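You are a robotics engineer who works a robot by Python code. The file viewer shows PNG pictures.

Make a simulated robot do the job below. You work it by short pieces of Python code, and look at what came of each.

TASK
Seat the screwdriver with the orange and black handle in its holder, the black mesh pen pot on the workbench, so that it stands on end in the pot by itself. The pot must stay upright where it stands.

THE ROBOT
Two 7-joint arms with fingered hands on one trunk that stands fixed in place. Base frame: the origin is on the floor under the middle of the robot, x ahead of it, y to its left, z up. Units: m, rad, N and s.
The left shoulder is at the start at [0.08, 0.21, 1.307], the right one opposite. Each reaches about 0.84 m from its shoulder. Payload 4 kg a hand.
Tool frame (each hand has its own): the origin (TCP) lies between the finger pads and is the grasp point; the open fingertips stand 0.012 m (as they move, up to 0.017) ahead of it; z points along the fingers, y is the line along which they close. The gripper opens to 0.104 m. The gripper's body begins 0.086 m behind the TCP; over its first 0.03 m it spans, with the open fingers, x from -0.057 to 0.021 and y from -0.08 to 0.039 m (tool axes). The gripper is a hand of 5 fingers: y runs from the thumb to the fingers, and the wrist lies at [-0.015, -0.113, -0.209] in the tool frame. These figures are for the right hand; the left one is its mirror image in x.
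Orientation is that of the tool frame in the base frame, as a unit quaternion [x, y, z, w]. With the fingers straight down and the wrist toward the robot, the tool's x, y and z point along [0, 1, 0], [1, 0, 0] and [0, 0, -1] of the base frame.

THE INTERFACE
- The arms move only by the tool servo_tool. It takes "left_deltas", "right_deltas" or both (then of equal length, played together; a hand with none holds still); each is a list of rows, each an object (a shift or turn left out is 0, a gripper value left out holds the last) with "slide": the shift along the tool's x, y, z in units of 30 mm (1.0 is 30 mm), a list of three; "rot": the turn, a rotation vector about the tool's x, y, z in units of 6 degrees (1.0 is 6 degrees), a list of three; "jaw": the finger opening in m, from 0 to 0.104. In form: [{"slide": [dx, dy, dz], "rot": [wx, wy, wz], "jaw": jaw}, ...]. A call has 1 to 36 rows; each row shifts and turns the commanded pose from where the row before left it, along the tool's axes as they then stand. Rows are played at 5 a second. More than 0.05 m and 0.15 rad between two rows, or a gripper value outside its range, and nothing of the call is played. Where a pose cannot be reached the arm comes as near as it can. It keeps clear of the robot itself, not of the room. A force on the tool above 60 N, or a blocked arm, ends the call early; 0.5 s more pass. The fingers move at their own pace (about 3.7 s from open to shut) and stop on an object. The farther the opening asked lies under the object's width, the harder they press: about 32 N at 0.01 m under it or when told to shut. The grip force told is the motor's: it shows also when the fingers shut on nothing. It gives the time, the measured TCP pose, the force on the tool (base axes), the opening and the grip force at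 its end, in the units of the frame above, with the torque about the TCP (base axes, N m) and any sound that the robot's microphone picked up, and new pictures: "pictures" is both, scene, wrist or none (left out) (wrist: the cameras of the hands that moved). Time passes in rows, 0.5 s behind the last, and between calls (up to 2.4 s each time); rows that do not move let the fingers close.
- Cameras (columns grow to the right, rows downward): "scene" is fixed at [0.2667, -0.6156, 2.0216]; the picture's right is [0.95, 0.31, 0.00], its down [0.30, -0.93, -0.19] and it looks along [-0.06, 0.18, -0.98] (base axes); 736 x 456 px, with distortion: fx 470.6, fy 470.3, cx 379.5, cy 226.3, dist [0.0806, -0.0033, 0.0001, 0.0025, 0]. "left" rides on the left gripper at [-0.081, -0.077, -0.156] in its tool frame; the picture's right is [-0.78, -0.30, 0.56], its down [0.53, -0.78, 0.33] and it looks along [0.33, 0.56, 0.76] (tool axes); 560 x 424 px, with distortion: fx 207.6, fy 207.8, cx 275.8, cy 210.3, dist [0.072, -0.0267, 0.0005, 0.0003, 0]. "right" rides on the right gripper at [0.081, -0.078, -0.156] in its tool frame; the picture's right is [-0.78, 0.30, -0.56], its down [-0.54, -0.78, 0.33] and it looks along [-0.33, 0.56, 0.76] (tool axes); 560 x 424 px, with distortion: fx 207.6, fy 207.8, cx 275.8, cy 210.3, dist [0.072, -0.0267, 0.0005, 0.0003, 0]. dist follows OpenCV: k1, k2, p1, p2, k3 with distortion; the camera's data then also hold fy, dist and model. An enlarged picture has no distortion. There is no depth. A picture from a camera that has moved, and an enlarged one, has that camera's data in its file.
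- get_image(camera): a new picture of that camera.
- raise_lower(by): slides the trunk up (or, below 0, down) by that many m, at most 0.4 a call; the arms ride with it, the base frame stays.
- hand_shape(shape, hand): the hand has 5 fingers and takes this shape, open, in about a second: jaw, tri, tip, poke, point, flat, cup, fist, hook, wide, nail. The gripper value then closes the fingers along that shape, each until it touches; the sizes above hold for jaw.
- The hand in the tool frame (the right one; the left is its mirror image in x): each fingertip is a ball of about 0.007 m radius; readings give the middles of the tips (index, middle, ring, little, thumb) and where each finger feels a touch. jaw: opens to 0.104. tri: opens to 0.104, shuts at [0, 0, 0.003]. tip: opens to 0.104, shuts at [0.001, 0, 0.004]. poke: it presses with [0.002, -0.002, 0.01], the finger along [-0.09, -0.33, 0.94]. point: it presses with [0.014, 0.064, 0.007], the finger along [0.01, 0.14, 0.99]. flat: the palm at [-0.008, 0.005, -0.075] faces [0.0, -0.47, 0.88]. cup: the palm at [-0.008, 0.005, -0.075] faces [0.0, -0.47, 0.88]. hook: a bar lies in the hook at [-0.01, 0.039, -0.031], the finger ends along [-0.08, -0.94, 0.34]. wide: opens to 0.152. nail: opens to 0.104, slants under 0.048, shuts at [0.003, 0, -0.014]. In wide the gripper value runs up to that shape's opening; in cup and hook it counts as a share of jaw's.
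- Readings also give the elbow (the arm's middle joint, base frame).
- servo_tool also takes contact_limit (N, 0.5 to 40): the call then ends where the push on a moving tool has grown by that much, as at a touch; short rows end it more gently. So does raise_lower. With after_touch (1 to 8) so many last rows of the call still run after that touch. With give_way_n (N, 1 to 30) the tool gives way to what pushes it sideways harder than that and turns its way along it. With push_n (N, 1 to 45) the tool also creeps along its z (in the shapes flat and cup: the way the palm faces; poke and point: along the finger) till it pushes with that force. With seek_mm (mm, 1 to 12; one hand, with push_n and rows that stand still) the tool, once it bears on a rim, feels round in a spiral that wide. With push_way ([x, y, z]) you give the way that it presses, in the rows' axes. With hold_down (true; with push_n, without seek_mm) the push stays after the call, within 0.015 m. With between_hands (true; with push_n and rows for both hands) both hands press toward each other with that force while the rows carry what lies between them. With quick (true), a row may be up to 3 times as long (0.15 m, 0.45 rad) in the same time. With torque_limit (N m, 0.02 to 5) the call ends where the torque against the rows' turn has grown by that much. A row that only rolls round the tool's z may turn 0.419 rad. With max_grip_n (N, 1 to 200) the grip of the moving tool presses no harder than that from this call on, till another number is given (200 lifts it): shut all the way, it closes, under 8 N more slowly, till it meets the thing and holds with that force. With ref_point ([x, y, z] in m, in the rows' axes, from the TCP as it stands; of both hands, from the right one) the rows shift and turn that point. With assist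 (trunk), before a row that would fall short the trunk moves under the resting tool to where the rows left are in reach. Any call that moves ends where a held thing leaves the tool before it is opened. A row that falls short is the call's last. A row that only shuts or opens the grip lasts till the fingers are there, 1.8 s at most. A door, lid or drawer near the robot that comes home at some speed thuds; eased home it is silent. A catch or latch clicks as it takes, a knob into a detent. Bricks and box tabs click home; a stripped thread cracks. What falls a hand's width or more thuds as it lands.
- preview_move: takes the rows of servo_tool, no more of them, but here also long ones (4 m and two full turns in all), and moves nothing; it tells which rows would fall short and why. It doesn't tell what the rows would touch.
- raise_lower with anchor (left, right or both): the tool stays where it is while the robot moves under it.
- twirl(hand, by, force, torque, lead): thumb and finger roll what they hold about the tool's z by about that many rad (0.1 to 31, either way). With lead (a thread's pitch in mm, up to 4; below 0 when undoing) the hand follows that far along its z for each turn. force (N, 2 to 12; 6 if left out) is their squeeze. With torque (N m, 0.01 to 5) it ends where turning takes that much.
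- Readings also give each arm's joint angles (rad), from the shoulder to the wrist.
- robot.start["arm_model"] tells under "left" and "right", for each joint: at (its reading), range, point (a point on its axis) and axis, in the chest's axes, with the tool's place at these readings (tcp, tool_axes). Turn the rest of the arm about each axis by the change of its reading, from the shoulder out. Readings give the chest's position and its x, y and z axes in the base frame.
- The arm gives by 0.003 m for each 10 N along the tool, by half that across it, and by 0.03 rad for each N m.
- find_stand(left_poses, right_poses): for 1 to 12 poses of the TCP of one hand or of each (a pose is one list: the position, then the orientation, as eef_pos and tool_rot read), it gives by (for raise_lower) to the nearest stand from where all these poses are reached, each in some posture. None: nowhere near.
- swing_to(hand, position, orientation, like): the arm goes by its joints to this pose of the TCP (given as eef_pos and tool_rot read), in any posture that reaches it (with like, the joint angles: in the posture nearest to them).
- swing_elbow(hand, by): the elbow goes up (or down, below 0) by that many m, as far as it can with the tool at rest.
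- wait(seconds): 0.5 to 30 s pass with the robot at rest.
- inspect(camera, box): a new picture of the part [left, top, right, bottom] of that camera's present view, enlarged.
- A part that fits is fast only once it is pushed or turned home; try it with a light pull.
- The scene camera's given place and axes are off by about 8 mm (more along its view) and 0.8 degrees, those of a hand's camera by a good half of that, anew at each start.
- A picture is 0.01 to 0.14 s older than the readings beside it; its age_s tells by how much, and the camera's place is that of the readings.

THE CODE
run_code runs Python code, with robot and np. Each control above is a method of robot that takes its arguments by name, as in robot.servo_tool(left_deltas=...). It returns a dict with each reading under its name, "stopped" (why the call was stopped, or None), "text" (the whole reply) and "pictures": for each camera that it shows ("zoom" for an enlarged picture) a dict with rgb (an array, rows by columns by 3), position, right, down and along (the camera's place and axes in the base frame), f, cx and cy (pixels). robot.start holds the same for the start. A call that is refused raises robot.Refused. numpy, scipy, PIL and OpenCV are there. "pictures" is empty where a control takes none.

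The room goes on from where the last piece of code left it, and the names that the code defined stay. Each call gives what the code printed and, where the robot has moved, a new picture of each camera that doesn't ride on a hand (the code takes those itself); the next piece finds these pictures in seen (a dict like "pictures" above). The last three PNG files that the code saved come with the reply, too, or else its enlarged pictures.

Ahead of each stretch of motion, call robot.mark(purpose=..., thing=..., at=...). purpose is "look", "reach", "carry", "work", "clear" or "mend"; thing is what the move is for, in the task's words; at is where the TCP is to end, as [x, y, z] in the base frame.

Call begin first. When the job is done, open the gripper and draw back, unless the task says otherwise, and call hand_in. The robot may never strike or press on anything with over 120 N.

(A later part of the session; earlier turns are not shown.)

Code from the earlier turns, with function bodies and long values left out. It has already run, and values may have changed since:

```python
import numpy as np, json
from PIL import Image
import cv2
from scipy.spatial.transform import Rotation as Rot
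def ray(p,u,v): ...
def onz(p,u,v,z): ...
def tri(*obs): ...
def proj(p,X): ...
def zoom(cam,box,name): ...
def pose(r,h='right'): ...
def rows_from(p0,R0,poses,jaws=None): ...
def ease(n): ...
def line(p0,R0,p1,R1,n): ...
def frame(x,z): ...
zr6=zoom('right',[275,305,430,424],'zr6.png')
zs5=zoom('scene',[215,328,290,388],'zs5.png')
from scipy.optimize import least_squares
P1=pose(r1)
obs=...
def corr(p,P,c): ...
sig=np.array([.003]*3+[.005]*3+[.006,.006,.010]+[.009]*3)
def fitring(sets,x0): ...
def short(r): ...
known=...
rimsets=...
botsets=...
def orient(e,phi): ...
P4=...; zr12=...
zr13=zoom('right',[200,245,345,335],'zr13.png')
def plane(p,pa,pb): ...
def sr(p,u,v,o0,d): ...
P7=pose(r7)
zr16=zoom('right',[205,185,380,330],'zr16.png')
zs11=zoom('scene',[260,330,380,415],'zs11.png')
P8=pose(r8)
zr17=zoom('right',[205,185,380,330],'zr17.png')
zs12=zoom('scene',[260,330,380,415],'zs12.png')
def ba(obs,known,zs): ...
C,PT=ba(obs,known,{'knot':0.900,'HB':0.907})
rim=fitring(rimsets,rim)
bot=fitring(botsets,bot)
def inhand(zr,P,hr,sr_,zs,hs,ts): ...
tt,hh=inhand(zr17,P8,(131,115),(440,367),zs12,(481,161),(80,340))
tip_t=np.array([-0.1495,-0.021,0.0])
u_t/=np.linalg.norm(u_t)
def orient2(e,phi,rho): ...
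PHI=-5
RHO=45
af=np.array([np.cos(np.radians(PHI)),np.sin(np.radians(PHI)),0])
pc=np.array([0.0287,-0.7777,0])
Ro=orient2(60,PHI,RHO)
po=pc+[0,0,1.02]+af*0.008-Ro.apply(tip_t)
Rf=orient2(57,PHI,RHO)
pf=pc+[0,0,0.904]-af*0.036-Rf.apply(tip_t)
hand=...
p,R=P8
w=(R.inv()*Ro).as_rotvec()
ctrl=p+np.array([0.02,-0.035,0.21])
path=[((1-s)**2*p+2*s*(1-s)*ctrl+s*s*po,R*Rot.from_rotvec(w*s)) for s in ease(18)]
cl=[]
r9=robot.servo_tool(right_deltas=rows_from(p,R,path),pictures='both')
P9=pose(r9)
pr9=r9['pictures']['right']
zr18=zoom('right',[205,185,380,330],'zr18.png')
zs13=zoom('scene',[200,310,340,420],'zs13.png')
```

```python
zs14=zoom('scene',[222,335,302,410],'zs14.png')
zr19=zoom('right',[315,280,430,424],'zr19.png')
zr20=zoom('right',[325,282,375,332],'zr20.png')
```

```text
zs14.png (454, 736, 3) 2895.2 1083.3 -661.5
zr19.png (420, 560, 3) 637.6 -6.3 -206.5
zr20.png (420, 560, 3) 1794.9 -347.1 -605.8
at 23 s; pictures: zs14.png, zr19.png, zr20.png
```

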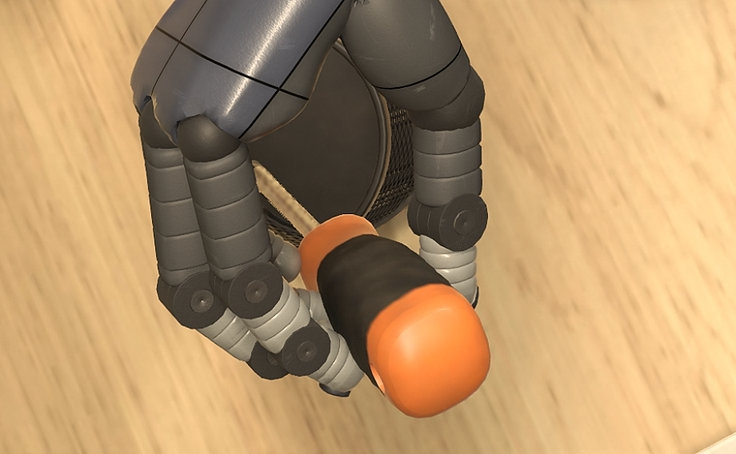

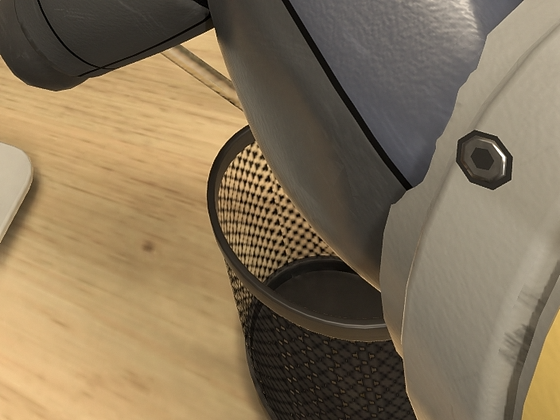

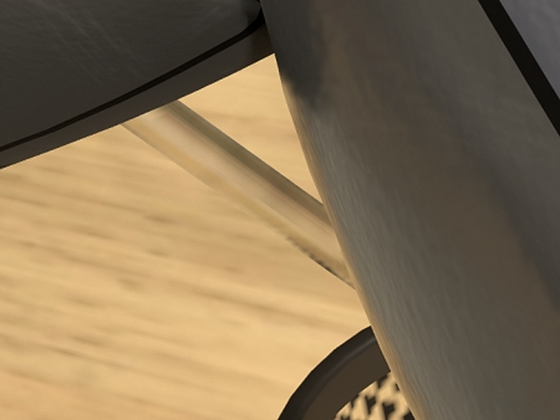

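```python
print('knot pred',proj(corr(zr19,P9,C),PT['knot']))
obs['knot'].append((zr19,148,246,P9))
C,PT=ba(obs,known,{'knot':0.900,'HB':0.907})
rim=fitring(rimsets,rim);bot=fitring(botsets,bot)
midsets=[(zs5,None,[(171,240),(320,84),(463,220),(310,381),(209,137),(215,343),(424,333)]),(zr19,P9,[(213,195),(230,147),(228,250),(280,308),(330,328),(380,333)]),(zr6,P1,[(392,311),(343,345),(317,410),(445,337)])]
mid=fitring(midsets,rim)
def axis_from(qr,a1,a2,qs,b1,b2,P):
    n1,c1=plane(qr,a1,a2);n2,c2=plane(qs,b1,b2)
    d=np.cross(n1,n2);print('plane angle',np.degrees(np.arcsin(np.linalg.norm(d))));d/=np.linalg.norm(d);d*=np.sign(d[2])
    X=np.linalg.solve(np.stack([n1,n2,d]),[c1,c2,d@P[0]])
    return X,d
q18=corr(zr18,P9,C);q20=corr(zr20,P9,C);q14=corr(zs14,None,C)
sh=((235.5-zr20['cx'])/zr20['f']*zr18['f']+zr18['cx'],(172-zr20['cy'])/zr20['f']*zr18['f']+zr18['cy']);print(sh)
X,d=axis_from(q18,(130,125),sh,q14,(429,352),(265,178),P9)
print('axis',X,d,np.degrees(np.arcsin(d[2])),np.degrees(np.arctan2(d[1],d[0])),'tool',P9[1].inv().apply([X-P9[0],d]))
print('butt/boundary s',sr(q18,165,79,X,d),sr(q18,96,170,X,d),sr(q14,470,308,X,d),sr(q14,387,397,X,d))
X8=P8[0]+P8[1].apply(tt);d8=P8[1].apply((hh-tt)/np.linalg.norm(hh-tt))
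print('ref',sr(corr(zr17,P8,C),167,71,X8,d8),sr(corr(zr17,P8,C),95,160,X8,d8))
print('tip',X-d*0.151,P9[1].inv().apply(X-d*0.151-P9[0]))
im=zr19['rgb'].copy();q19=corr(zr19,P9,C)
for rr,z in((mid[3],mid[2]),(0.041,0.900),(0.038,0.903)):
    for u,v in proj(q19,[[mid[0]+rr*np.cos(t),mid[1]+rr*np.sin(t),z] for t in np.linspace(0,6.28,40)]):cv2.circle(im,(int(u),int(v)),1,(0,255,0),-1)
for u,v in proj(q19,[X-d*s for s in np.linspace(0,0.151,10)]):cv2.circle(im,(int(u),int(v)),2,(255,0,0),-1)
Image.fromarray(im).resize((1120,840)).save('ov.png')
```

```text
knot pred [[146.3216 244.4269]]
cost 17.30396849549767 c [-0.0029  0.0024 -0.0009 -0.0094  0.0017  0.0054  0.0006  0.002  -0.0021
  0.0026 -0.0006 -0.0038]
tip [ 0.0967 -0.8487  0.9039]
knot [ 0.0824 -0.8592  0.9001]
hole [ 0.235  -0.7159  0.933 ]
T [ 0.2775 -0.8051  0.9178]
HB [ 0.1618 -0.6482  0.9069]
eraser [ 0.196  -0.6279  0.9043]
[ 0.0285 -0.7769  0.9934  0.0421] 0.0022200923255968827
[ 0.0285 -0.7773  0.9     0.041 ] 0.0011704095842406045
[ 0.0283 -0.7767  0.9939  0.0399] 0.0012996791882668515
(431.1766672238008, 339.87674522257504)
plane angle 47.39143280938905
axis [ 0.111  -0.7831  1.1509] [ 0.5379 -0.027   0.8426] 57.4128730567238 -2.877706802796104 tool [[ 0.0002 -0.0023 -0.0052]
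 [ 0.9965  0.083  -0.0025]]
butt/boundary s (np.float64(0.0358), np.float64(-0.0162)) (np.float64(0.0362), np.float64(0.0154)) (np.float64(0.0451), np.float64(0.0153)) (np.float64(0.0473), np.float64(-0.0154))
ref (np.float64(0.1907), np.float64(-0.0155)) (np.float64(0.1901), np.float64(0.0155))
tip [ 0.0298 -0.7791  1.0237] [-0.1503 -0.0149 -0.0048]
at 23 s; pictures: ov.png
```

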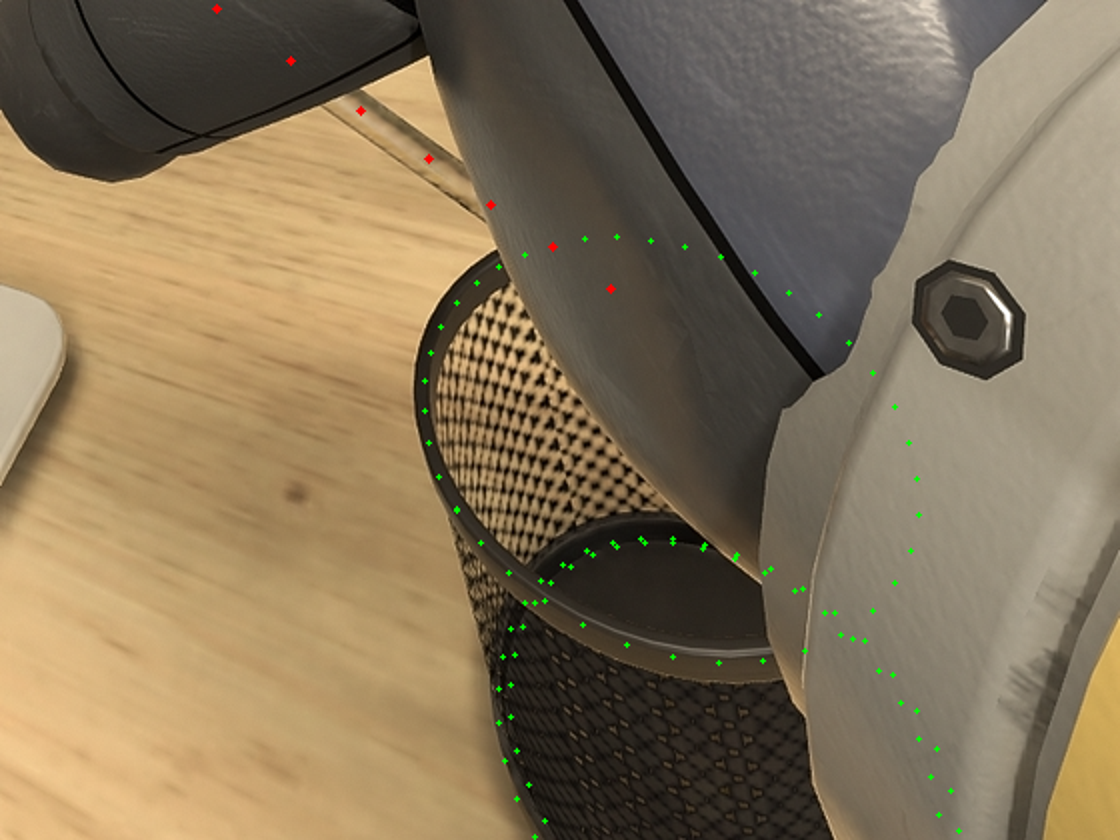

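```python
u_t=P9[1].inv().apply(d);tip_t=P9[1].inv().apply(X-d*0.152-P9[0])
pc=np.array([0.0284,-0.777,0]);af=np.array([d[0],d[1],0]);af/=np.linalg.norm(af)
p,R=P9
pf=pc+[0,0,0.9035]-af*0.036-R.apply(tip_t)
pn=pc+[0,0,0.916]-af*0.033-R.apply(tip_t);print(pn,pf)
rows=rows_from(p,R,line(p,R,pn,R,11))
pv=robot.preview_move(right_deltas=rows+rows_from(pn,R,[(pf,R)]));print(pv['text'])
assert pv['text'].startswith('every row')
robot.mark(purpose='carry',thing='screwdriver with the orange and black handle',at=pf.tolist())
r10=robot.servo_tool(right_deltas=rows,pictures='both')
short(r10);P10=pose(r10)
zs15=zoom('scene',[218,325,298,400],'zs15.png')
zr21=zoom('right',[205,185,380,330],'zr21.png')
zr22=zoom('right',[280,260,420,390],'zr22.png')
```

```text
[ 0.0785 -0.7849  1.0431] [ 0.0755 -0.7848  1.0306]
every row is in reach
right fingertips at the last pose, as now bent (base frame): [[0.07, -0.799, 1.039], [0.062, -0.798, 1.027], [0.052, -0.793, 1.013], [0.037, -0.784, 1.005], [0.088, -0.774, 1.02]]
stopped None
t 25.3
right_eef_pos [0.079, -0.7843, 1.0426]
right_tool_rot [0.809, -0.177, 0.416, 0.375]
right_contact_force [0.0, 0.3, -1.0]
right_torque [0.0, -0.07, -0.02]
right_gripper_width 0.0168
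right_grip_force 32.2
right_fingertips [[0.0031, 0.0155, 0.0043], [-0.0116, 0.0151, 0.0034], [-0.0287, 0.0123, 0.0002], [-0.0438, 0.0118, -0.0121], [-0.0026, -0.0195, 0.0027]]
right_joint angles [1.573, 0.23, 0.199, 1.436, 1.138, -0.291, -0.236]
right_elbow [0.0839, -0.2583, 1.0086]
['right_shape: jaw', 'right_touch: [[0.0029, 0.0122, 0.0031], [-0.0098, 0.0106, 0.003], [-0.0282, 0.0076, -0.0016], [-0.0431, 0.0068, -0.0115], [-0.0022, -0.015, 0.002]]', "right joints allow a turn about the tool's z of: [0.0, 0.0]"]
zs15.png (454, 736, 3) 2888.9 1106.3 -599.5
zr21.png (420, 560, 3) 612.4 232.4 74.5
zr22.png (420, 560, 3) 698.9 37.7 -162.2
at 25 s; pictures: scene, zs15.png, zr21.png, zr22.png
```

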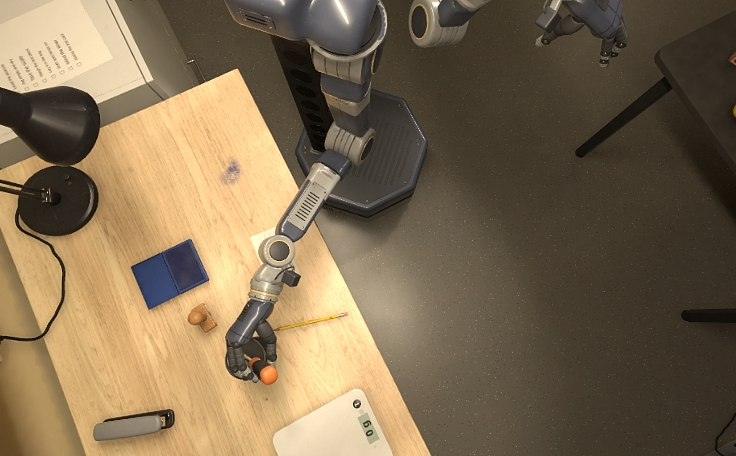

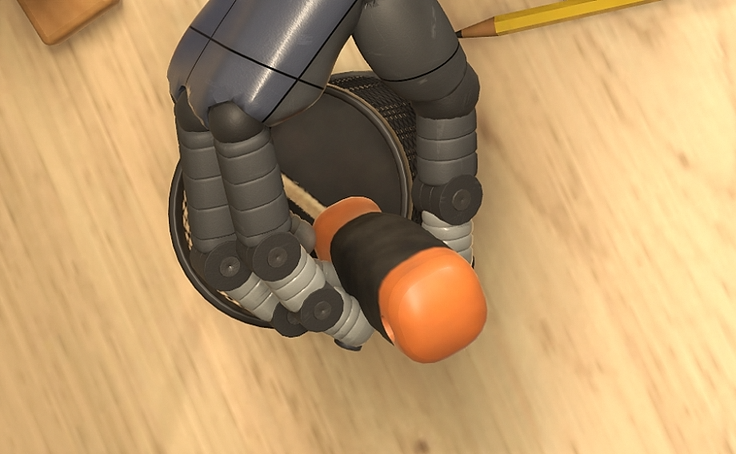

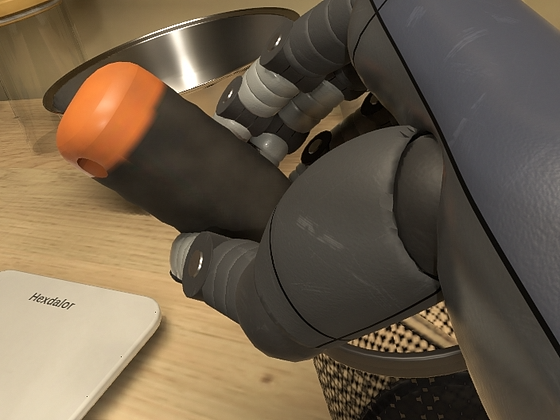

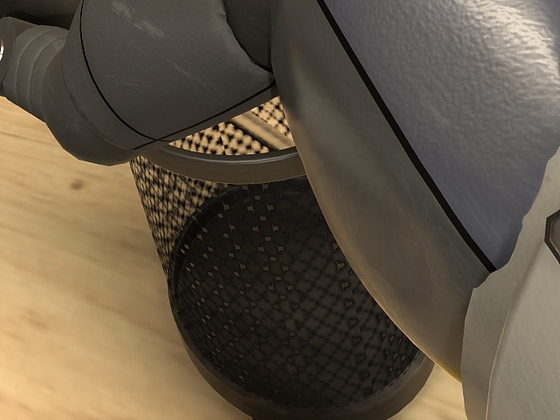

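```python
zr23=zoom('right',[325,275,375,325],'zr23.png')
q21=corr(zr21,P10,C);q15=corr(zs15,None,C);q22=corr(zr22,P10,C)
def conv(uv,a,b):return ((uv[0]-a['cx'])/a['f']*b['f']+b['cx'],(uv[1]-a['cy'])/a['f']*b['f']+b['cy'])
sh=conv((262,130),zr22,zr21);print(sh)
X,d=axis_from(q21,(132,131),sh,q15,(433,305),(292,192),P10)
print('axis',X,d,np.degrees(np.arcsin(d[2])),np.degrees(np.arctan2(d[1],d[0])),'tool',P10[1].inv().apply([X-P10[0],d]))
print(sr(q21,167,85,X,d),sr(q21,98,177,X,d),'tip',X-d*0.152-pc)
def overlay(z,q,name,X,d):
    im=z['rgb'].copy()
    for rr,zz in((mid[3],mid[2]),(0.041,0.900)):
        for u,v in proj(q,[[mid[0]+rr*np.cos(t),mid[1]+rr*np.sin(t),zz] for t in np.linspace(0,6.28,40)]):cv2.circle(im,(int(round(u)),int(round(v))),1,(0,255,0),-1)
    for u,v in proj(q,[X-d*s for s in np.linspace(-0.05,0.152,12)]):cv2.circle(im,(int(round(u)),int(round(v))),2,(255,0,0),-1)
    Image.fromarray(im).resize((im.shape[1]*3//2,im.shape[0]*3//2)).save(name)
overlay(zr22,q22,'o1.png',X,d);overlay(zs15,q15,'o2.png',X,d)
```

```text
zr23.png (420, 560, 3) 1788.6 -346.0 -545.7
(428.93930462154816, 330.5355987981113)
plane angle 53.87827589455266
axis [ 0.0766 -0.779   1.0441] [0.5527 0.0078 0.8333] 56.4422037229453 0.8118366510253304 tool [[-0.     -0.0013 -0.0058]
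 [ 0.9987  0.0471 -0.0174]]
(np.float64(0.0352), np.float64(-0.0161)) (np.float64(0.0364), np.float64(0.0155)) tip [-0.0358 -0.0032  0.9175]
at 25 s; pictures: zr23.png, o1.png, o2.png
```

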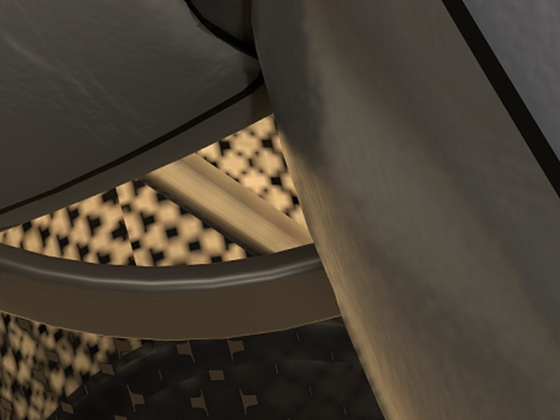

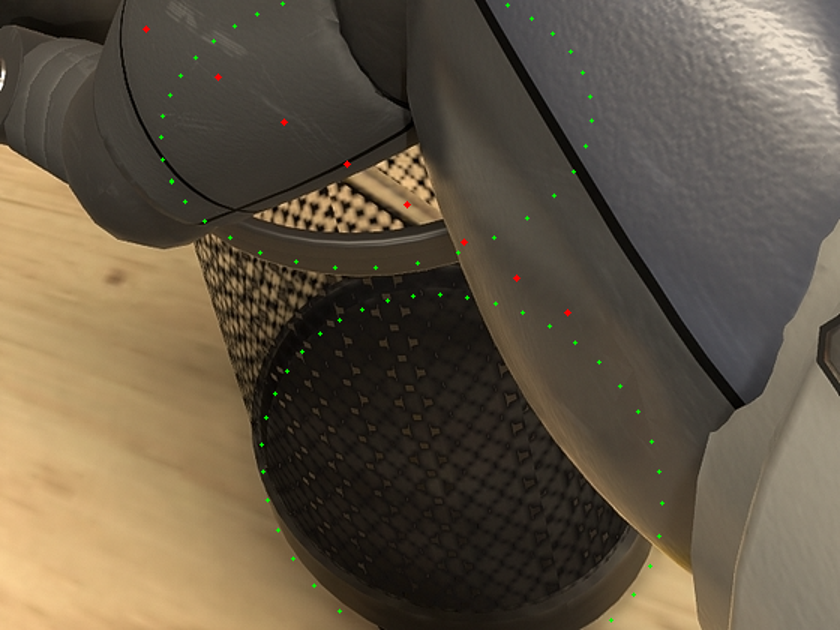

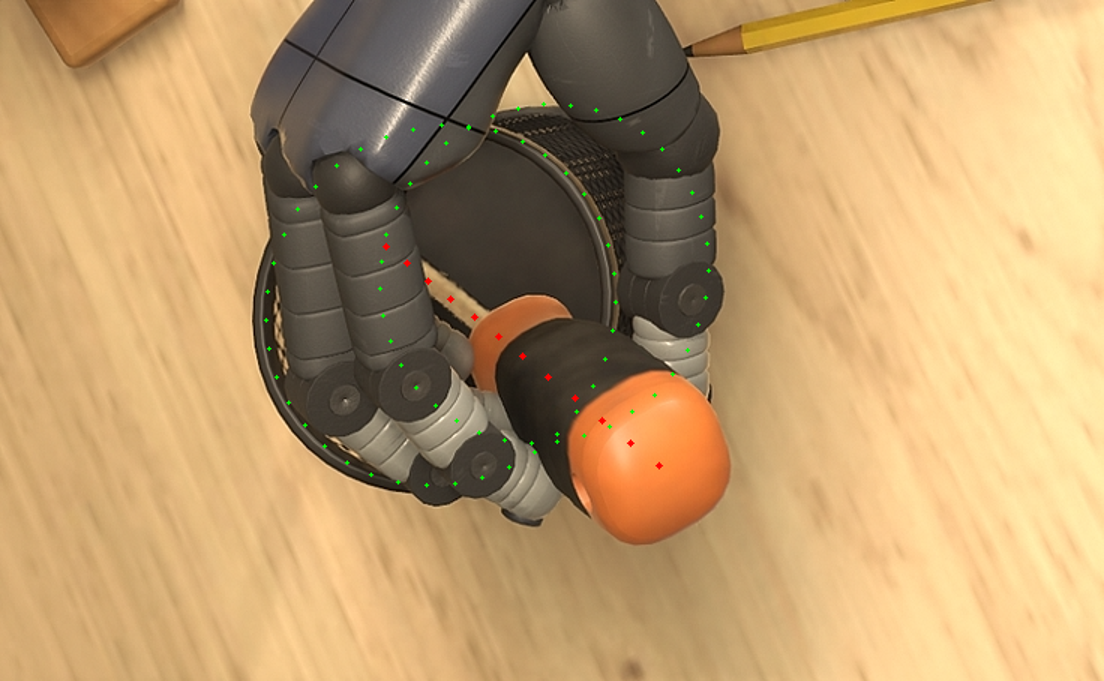

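```python
p,R=P10
u_t=R.inv().apply(d);tip_t=R.inv().apply(X-d*0.152-p)
Rf=Rot.from_rotvec([0,-np.radians(0.6),0])*R
pf=pc+[-0.0360,-0.001,0.9005]-Rf.apply(tip_t);print(pf-p,Rf.apply(u_t))
w=(R.inv()*Rf).as_rotvec();n=9
path=[(p+(pf-p)*np.array([min(1,1.5*s),min(1,1.5*s),s]),R*Rot.from_rotvec(w*min(1,1.5*s))) for s in np.arange(1,n+1)/n]
r11=robot.servo_tool(right_deltas=rows_from(p,R,path),contact_limit=2.0,pictures='both')
short(r11);P11=pose(r11)
zs16=zoom('scene',[218,325,298,400],'zs16.png')
zr24=zoom('right',[205,185,380,330],'zr24.png')
zr25=zoom('right',[280,260,420,390],'zr25.png')
d=P11[1].apply(u_t);X=P11[0]+P11[1].apply(tip_t)+d*0.152;print('tip',X-d*0.152-pc)
overlay(zr25,corr(zr25,P11,C),'o1.png',X,d);overlay(zs16,corr(zs16,None,C),'o2.png',X,d)
```

```text
[-0.0015  0.0022 -0.0161] [0.544  0.0078 0.8391]
stopped stopped in row 3 (right hand): the force on the tool changed by as much as was asked; the commanded pose now lies on the row's line, as far along as the tool got
t 26.4
right_eef_pos [0.0779, -0.784, 1.0429]
right_tool_rot [0.809, -0.177, 0.416, 0.375]
right_contact_force [-0.3, -0.1, -0.1]
right_torque [-0.01, -0.03, 0.01]
right_gripper_width 0.0169
right_grip_force 32.1
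right_fingertips [[0.0031, 0.0155, 0.0043], [-0.0132, 0.0149, 0.0029], [-0.0287, 0.0123, 0.0002], [-0.0438, 0.0118, -0.0121], [-0.0015, -0.0193, 0.0015]]
right_joint angles [1.574, 0.232, 0.199, 1.433, 1.15, -0.29, -0.25]
right_elbow [0.0842, -0.2599, 1.0106]
['right_shape: jaw', 'right_touch: [[0.0034, 0.0122, 0.0027], [-0.0117, 0.0107, 0.0025], [-0.0275, 0.0077, -0.0008], [-0.043, 0.0065, -0.0106], [-0.0027, -0.0146, 0.0024]]', "right joints allow a turn about the tool's z of: [0.0, 0.0]", "stopped in row 3 (right hand): the force on the tool changed by as much as was asked; the commanded pose now lies on the row's line, as far along as the tool got"]
zs16.png (454, 736, 3) 2888.9 1106.3 -599.5
zr24.png (420, 560, 3) 612.4 232.4 74.5
zr25.png (420, 560, 3) 698.9 37.7 -162.2
tip [-0.0369 -0.0029  0.9178]
at 26 s; pictures: scene, zr25.png, o1.png, o2.png
```

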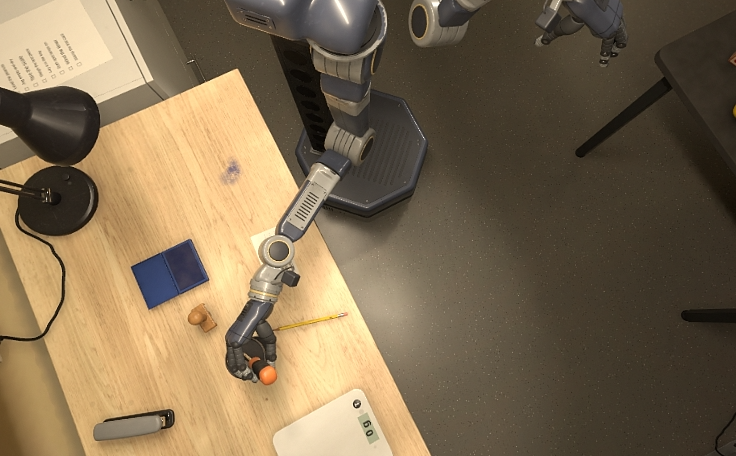

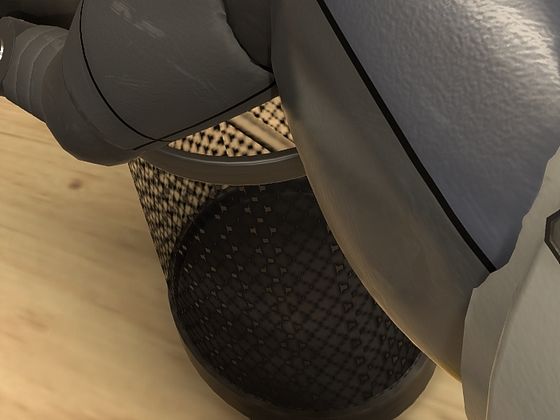

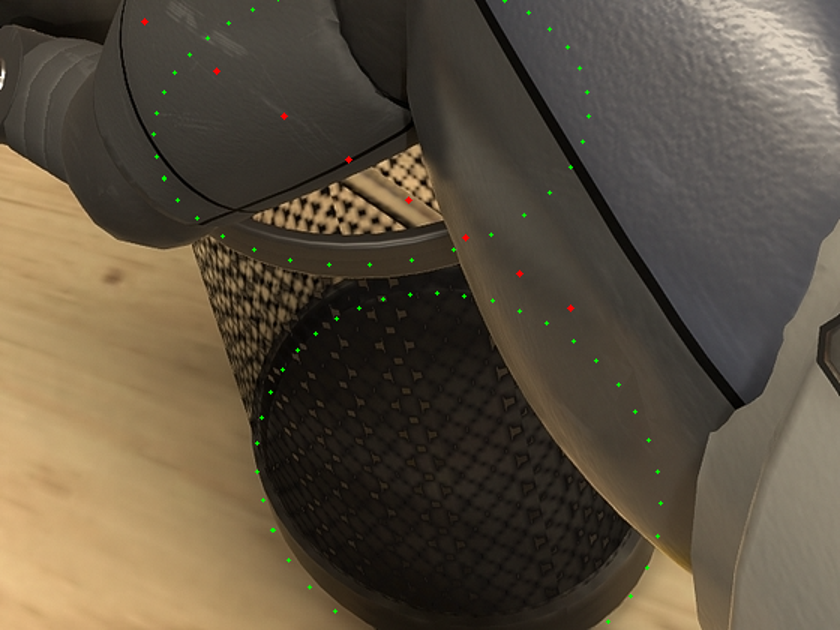

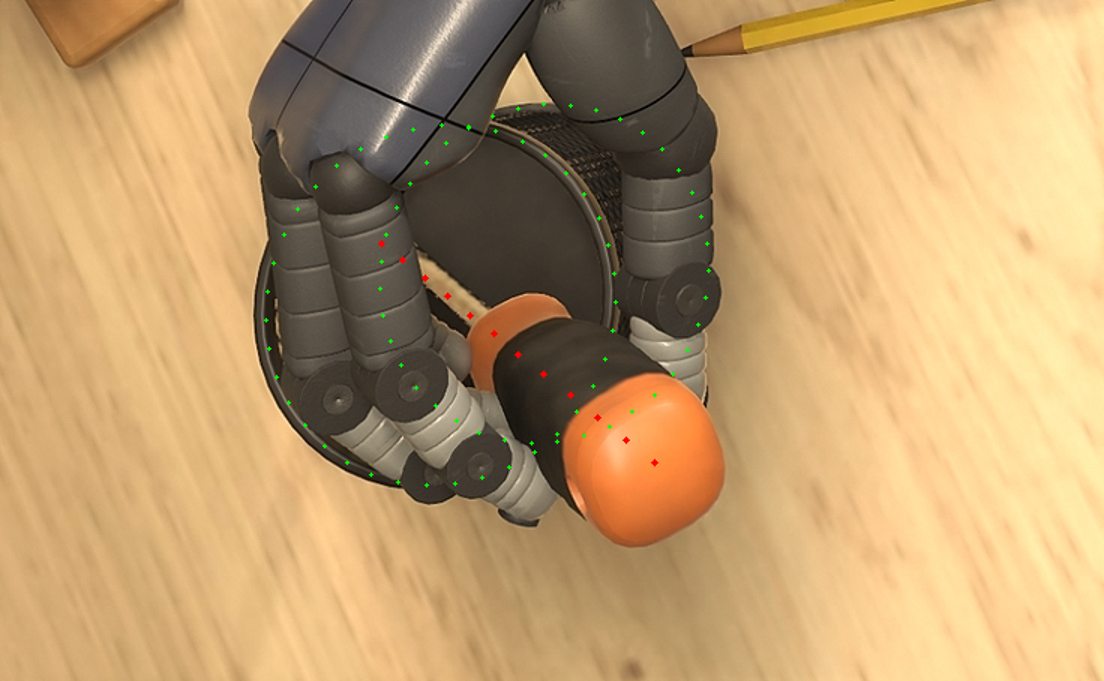

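```python
def bright(z,name,gm=0.5,marks=()):
    im=(255*(z['rgb']/255.)**gm).astype(np.uint8)
    im=cv2.resize(im,None,fx=1.6,fy=1.6,interpolation=cv2.INTER_CUBIC)
    for pts,col in marks:
        for u,v in pts:cv2.circle(im,(int(round(u*1.6)),int(round(v*1.6))),2,col,-1)
    Image.fromarray(im).save(name)
def ring(rr,zz,n=40):return [[mid[0]+rr*np.cos(t),mid[1]+rr*np.sin(t),zz] for t in np.linspace(0,6.28,n)]
za=zoom('right',[312,285,410,395],'za.png');qa=corr(za,P11,C)
bright(za,'za.png',0.45,[(proj(qa,ring(0.041,0.900)),(0,255,0)),(proj(qa,ring(0.041,0.915)),(255,0,0))])
zb=zoom('scene',[232,340,282,385],'zb.png');bright(zb,'zb.png',0.6)
bright(zr19,'zc.png',0.45,[(proj(q19,ring(0.0385,0.902)),(0,255,0)),(proj(q19,ring(0.0385,0.915)),(255,0,0))])
```

```text
za.png (420, 560, 3) 831.0 -50.3 -289.9
zb.png (454, 736, 3) 4809.7 1608.3 -1150.4
at 26 s; pictures: za.png, zb.png, zc.png
```

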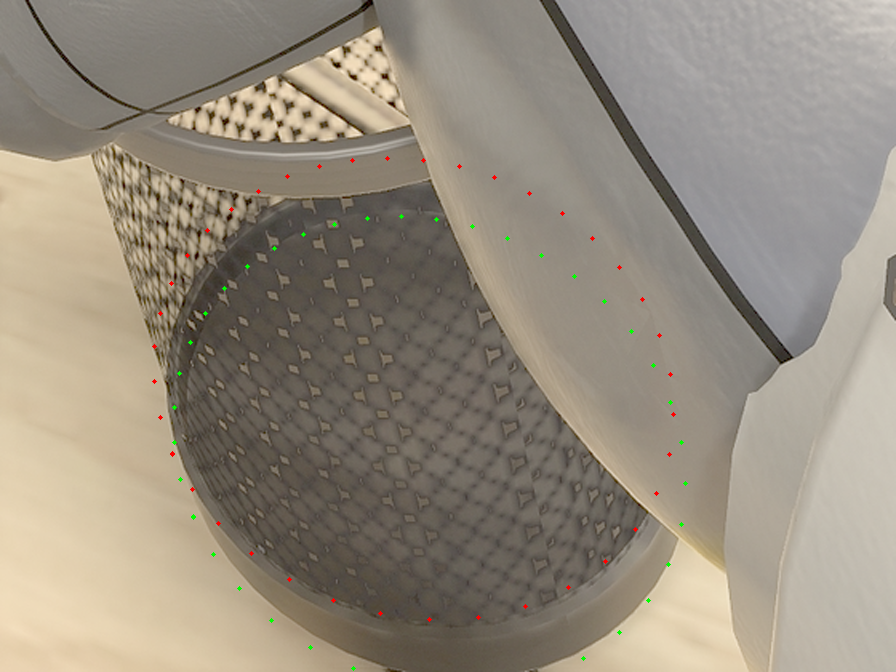

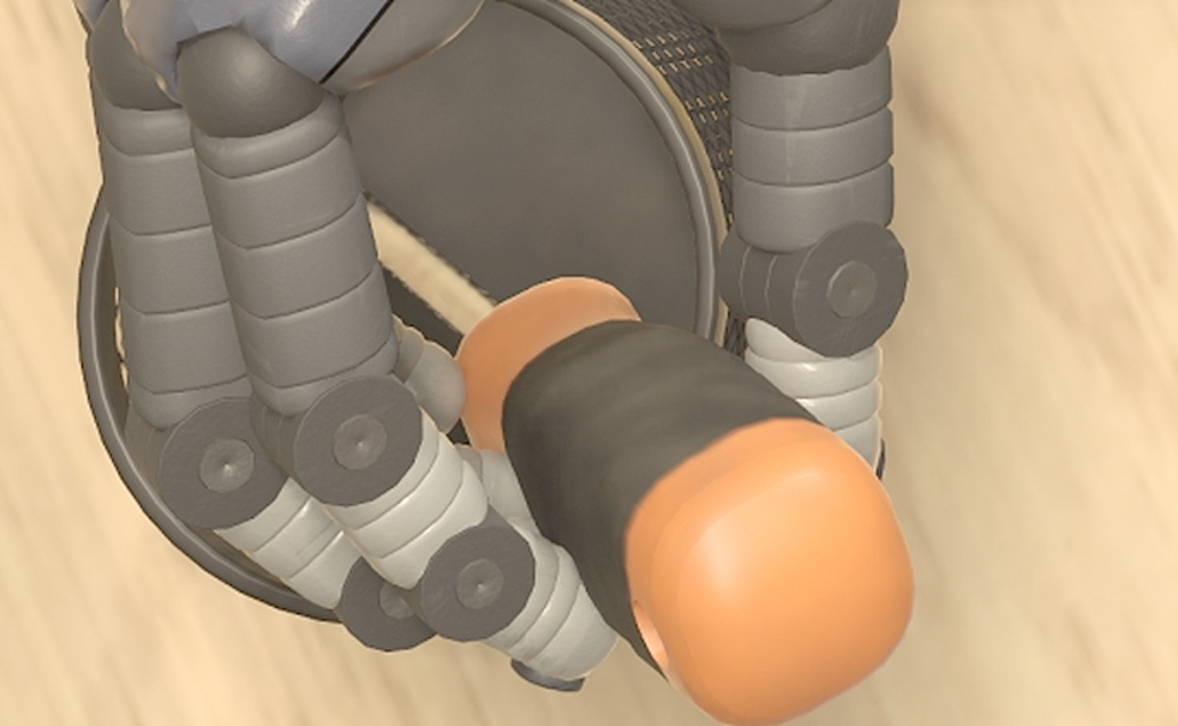

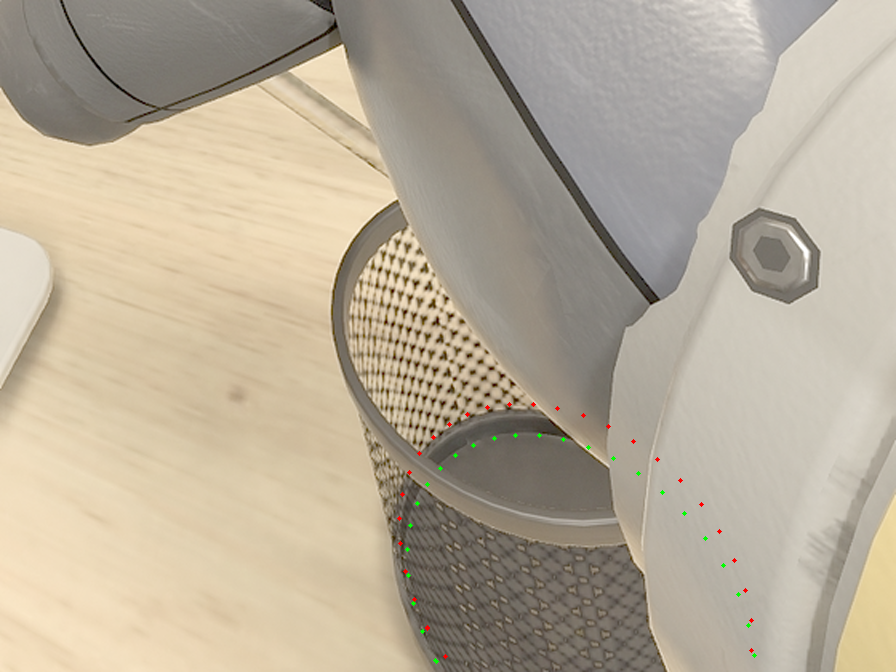

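```python
p,R=P11
d0=R.apply(u_t);t0=p+R.apply(tip_t)
d1=np.array([np.sin(np.radians(30.7)),0.01,np.cos(np.radians(30.7))]);d1/=np.linalg.norm(d1)
wv=np.cross(d0,d1)
t1=pc+[-0.0325,-0.001,0.899]
path=[]
for sxy,sz in zip([0.4,0.8,1,1,1,1,1,1,1,1],[0,0.02,0.1,0.24,0.38,0.52,0.65,0.77,0.89,1]):
    Q=Rot.from_rotvec(wv*sxy)*R;t=t0+(t1-t0)*[sxy,sxy,sz];path.append((t-Q.apply(tip_t),Q))
robot.mark(purpose='carry',thing='screwdriver with the orange and black handle',at=(path[-1][0]+[0,0,0.004]).tolist())
r12=robot.servo_tool(right_deltas=rows_from(p,R,path),contact_limit=2.5,pictures='both')
short(r12);P12=pose(r12)
zs17=zoom('scene',[218,325,298,400],'zs17.png')
zr27=zoom('right',[280,260,420,390],'zr27.png')
zr26=zoom('right',[205,185,380,330],'zr26.png')
d=P12[1].apply(u_t);X=P12[0]+P12[1].apply(tip_t)+d*0.152;print('tip',X-d*0.152-pc,d)
overlay(zr27,corr(zr27,P12,C),'o1.png',X,d);overlay(zs17,corr(zs17,None,C),'o2.png',X,d)
```

```text
stopped stopped in row 9 (right hand): the force on the tool changed by as much as was asked; the commanded pose now lies on the row's line, as far along as the tool got
t 28.6
right_eef_pos [0.0773, -0.7825, 1.0353]
right_tool_rot [0.799, -0.186, 0.435, 0.372]
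right_contact_force [-1.0, 0.0, 0.5]
right_torque [-0.02, 0.01, 0.01]
right_gripper_width 0.0169
right_grip_force 32.0
right_fingertips [[0.0031, 0.0155, 0.0043], [-0.0132, 0.0149, 0.0029], [-0.0287, 0.0123, 0.0002], [-0.0444, 0.0112, -0.0128], [-0.0015, -0.0193, 0.0015]]
right_joint angles [1.587, 0.222, 0.194, 1.407, 1.304, -0.286, -0.354]
right_elbow [0.0825, -0.2592, 1.0131]
['right_shape: jaw', 'right_touch: [[0.0034, 0.012, 0.0037], [-0.0127, 0.0107, 0.0032], [-0.0282, 0.0074, -0.0006], [-0.0426, 0.0066, -0.0123], [-0.002, -0.0149, 0.0023]]', "right joints allow a turn about the tool's z of: [0.0, 0.0]", "stopped in row 9 (right hand): the force on the tool changed by as much as was asked; the commanded pose now lies on the row's line, as far along as the tool got"]
zs17.png (454, 736, 3) 2888.9 1106.3 -599.5
zr27.png (420, 560, 3) 698.9 37.7 -162.2
zr26.png (420, 560, 3) 612.4 232.4 74.5
tip [-0.0315 -0.0015  0.9062] [0.5131 0.0087 0.8583]
at 29 s; pictures: scene, zr26.png, o1.png, o2.png
```

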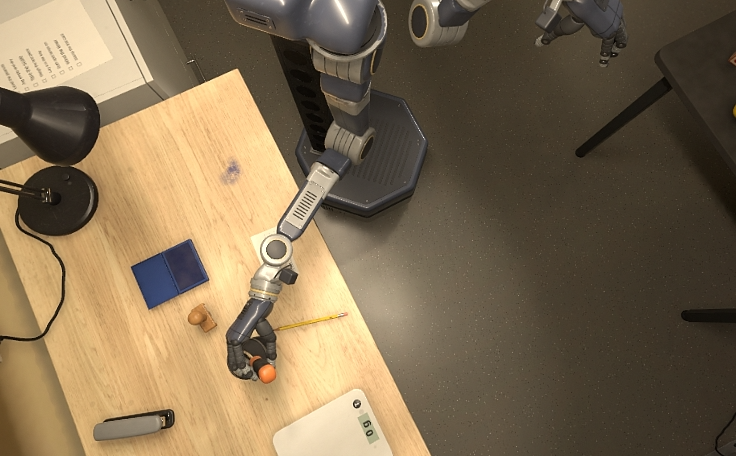

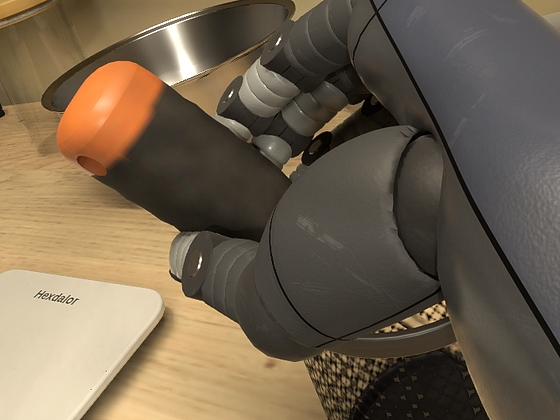

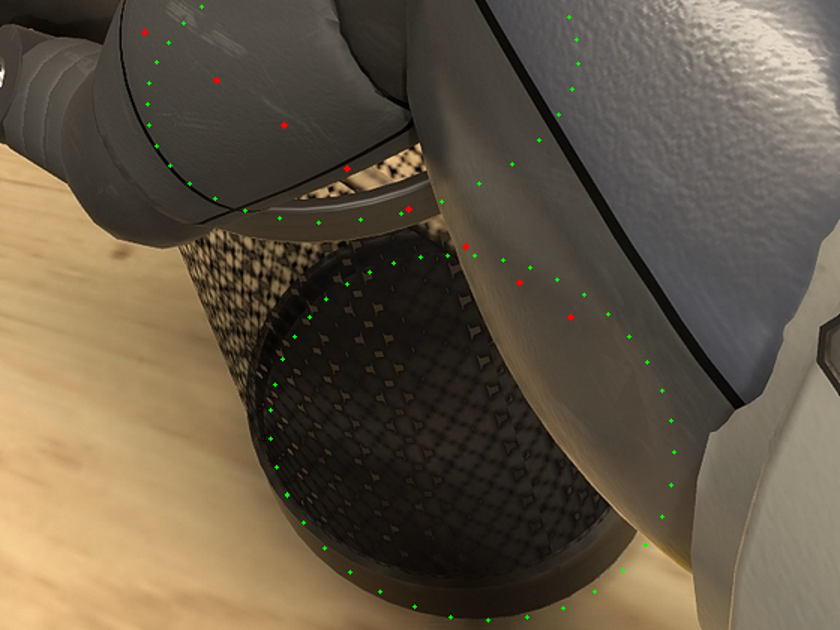

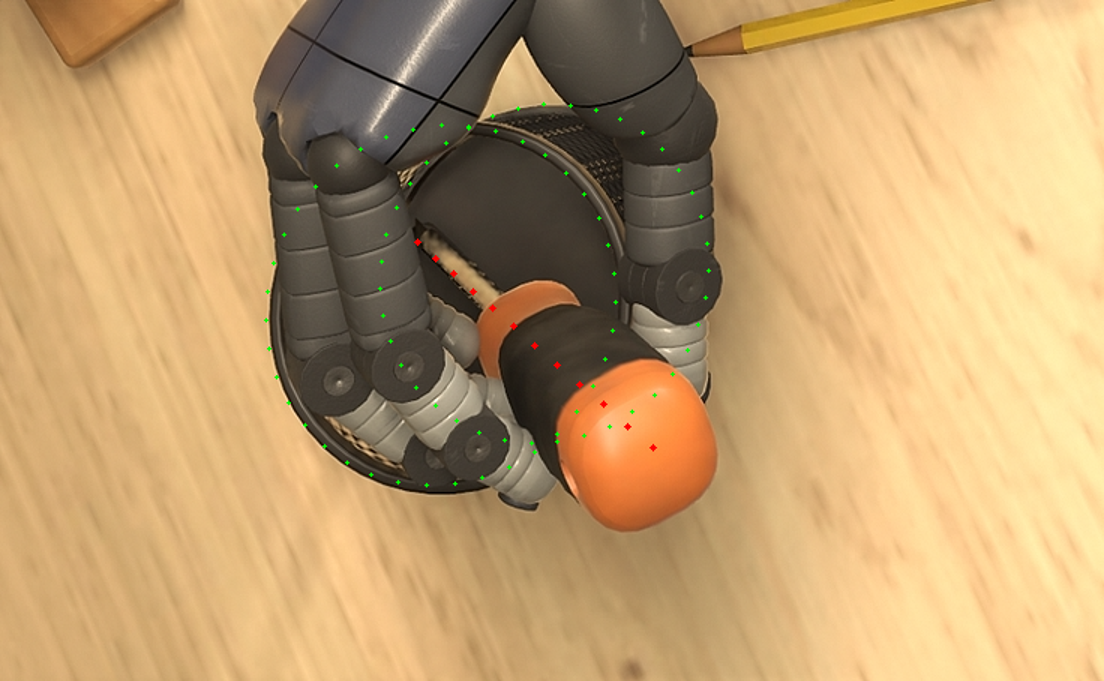

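```python
zb=zoom('scene',[228,332,278,382],'zb.png');bright(zb,'zb.png',0.5)
za=zoom('right',[305,275,405,385],'za.png');qa=corr(za,P12,C)
bright(za,'za.png',0.45)
```

```text
zb.png (454, 736, 3) 4326.3 1519.7 -961.9
za.png (420, 560, 3) 827.7 -26.6 -250.5
at 29 s; pictures: zb.png, za.png
```

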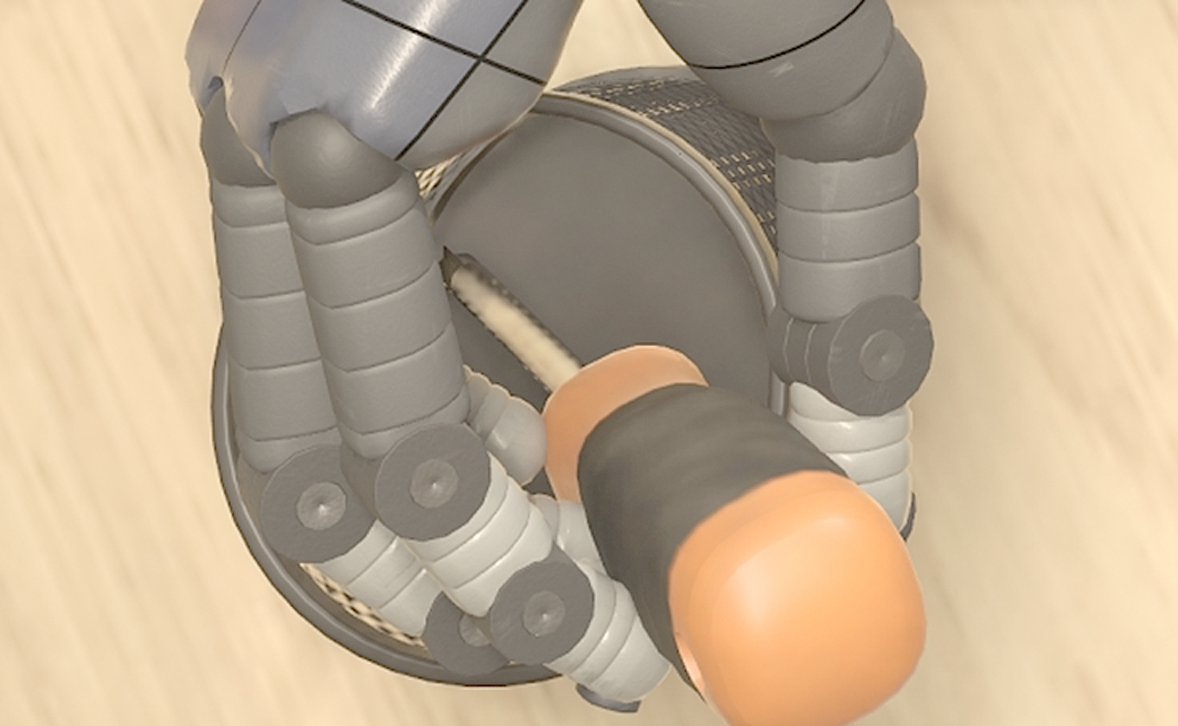

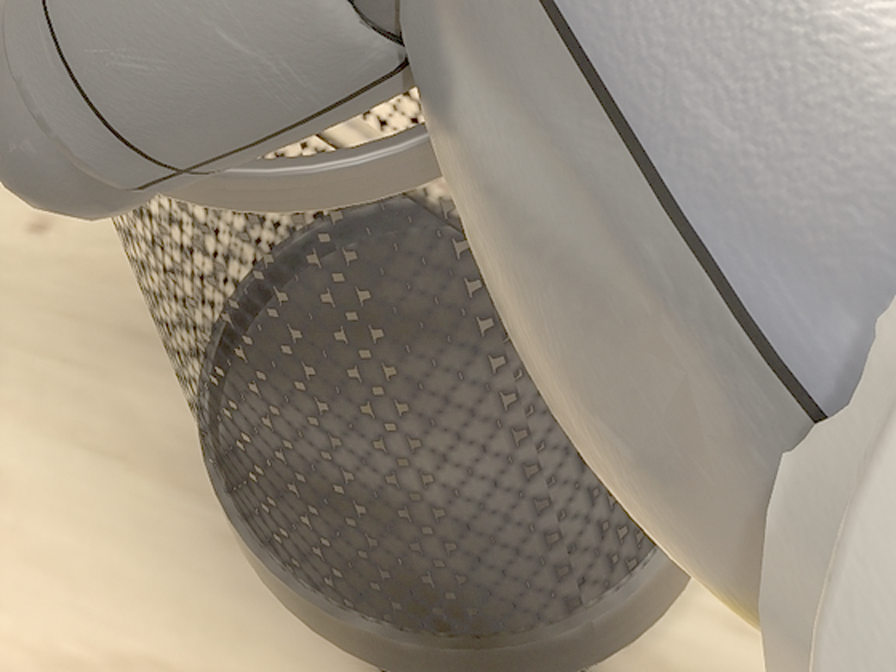

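```python
p,R=P12
pout=p+R.apply([0,0,-0.075])+np.array([0,0,0.09])
robot.mark(purpose='clear',thing='screwdriver with the orange and black handle',at=pout.tolist())
r13=robot.servo_tool(right_deltas=[{'jaw':j} for j in (0.014,0.018,0.022,0.026,0.030,0.035,0.040,0.046,0.052)],pictures='both')
short(r13);P13=pose(r13)
zs18=zoom('scene',[218,325,298,400],'zs18.png')
zr28=zoom('right',[205,185,420,390],'zr28.png')
```

```text
stopped None
t 31.2
right_eef_pos [0.0775, -0.7825, 1.0353]
right_tool_rot [0.798, -0.186, 0.436, 0.372]
right_contact_force [0.3, 0.6, 0.0]
right_torque [0.01, 0.01, 0.0]
right_gripper_width 0.0513
right_grip_force 0.0
right_fingertips [[0.0065, 0.0323, 0.0042], [-0.0104, 0.0334, 0.0037], [-0.0283, 0.0322, -0.0005], [-0.0421, 0.0363, -0.0115], [-0.0001, -0.0337, 0.0022]]
right_joint angles [1.587, 0.222, 0.194, 1.407, 1.306, -0.284, -0.354]
right_elbow [0.0825, -0.2592, 1.0131]
['right_mean force: [-0.25, -0.06, -0.06]', 'right_shape: jaw', "right joints allow a turn about the tool's z of: [0.0, 0.0]"]
zs18.png (454, 736, 3) 2888.9 1106.3 -599.5
zr28.png (420, 560, 3) 440.5 205.7 53.4
at 31 s; pictures: scene, zs18.png, zr28.png
```

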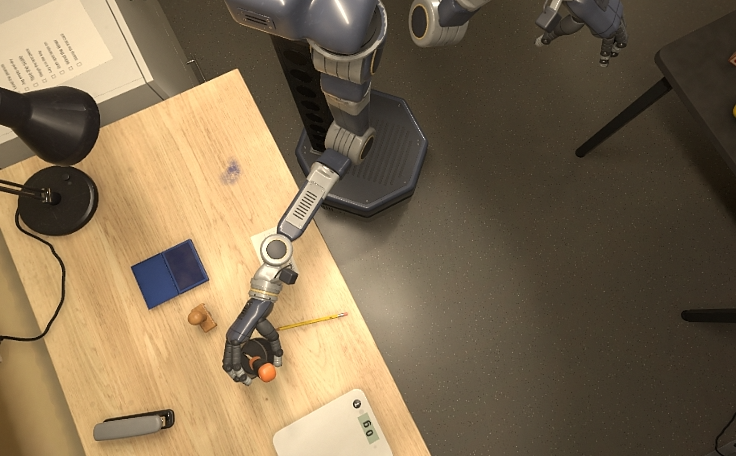

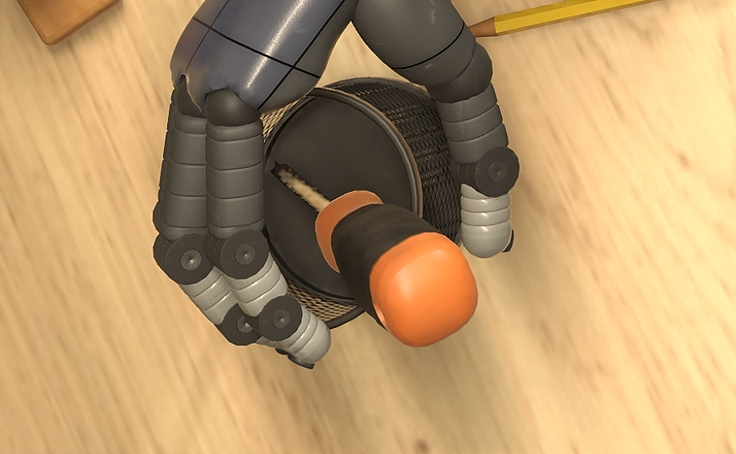

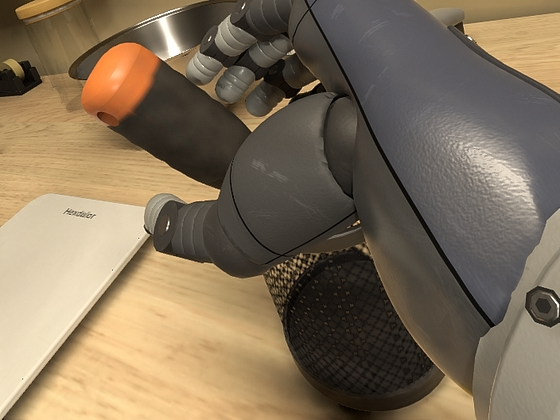

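```python
p,R=P13
pout=p+R.apply([0.12,0.003,-0.12]);print(pout)
rows=rows_from(p,R,line(p,R,pout,R,11),0.104)
pv=robot.preview_move(right_deltas=rows);print(pv['text'])
assert pv['text'].startswith('every row')
robot.mark(purpose='clear',thing='screwdriver with the orange and black handle',at=pout.tolist())
r14=robot.servo_tool(right_deltas=rows,pictures='both')
short(r14);P14=pose(r14)
zs19=zoom('scene',[190,300,330,410],'zs19.png')
Image.fromarray(r14['pictures']['right']['rgb']).resize((1120,848),Image.LANCZOS).save('r14.png')
```

```text
[ 0.0748 -0.6904  1.1779]
every row is in reach
right fingertips at the last pose, as now bent (base frame): [[0.059, -0.714, 1.195], [0.049, -0.715, 1.182], [0.037, -0.713, 1.169], [0.021, -0.706, 1.162], [0.096, -0.67, 1.162]]
stopped None
t 33.8
right_eef_pos [0.0725, -0.6893, 1.1787]
right_tool_rot [0.798, -0.186, 0.436, 0.372]
right_contact_force [-0.4, 0.0, -0.2]
right_torque [0.03, 0.0, -0.02]
right_gripper_width 0.0982
right_grip_force 0.1
right_fingertips [[0.0061, 0.0581, 0.003], [-0.0116, 0.0589, 0.0037], [-0.0283, 0.0591, 0.0005], [-0.0436, 0.0573, -0.0199], [0.0, -0.06, 0.0003]]
right_joint angles [1.491, 0.124, 0.351, 2.039, 0.55, -0.688, 0.496]
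right_elbow [0.0915, -0.2262, 1.0078]
['right_shape: jaw', "right joints allow a turn about the tool's z of: [1.571, -2.443]"]
zs19.png (454, 736, 3) 1967.1 862.0 -304.5
at 34 s; pictures: scene, zs19.png, r14.png
```

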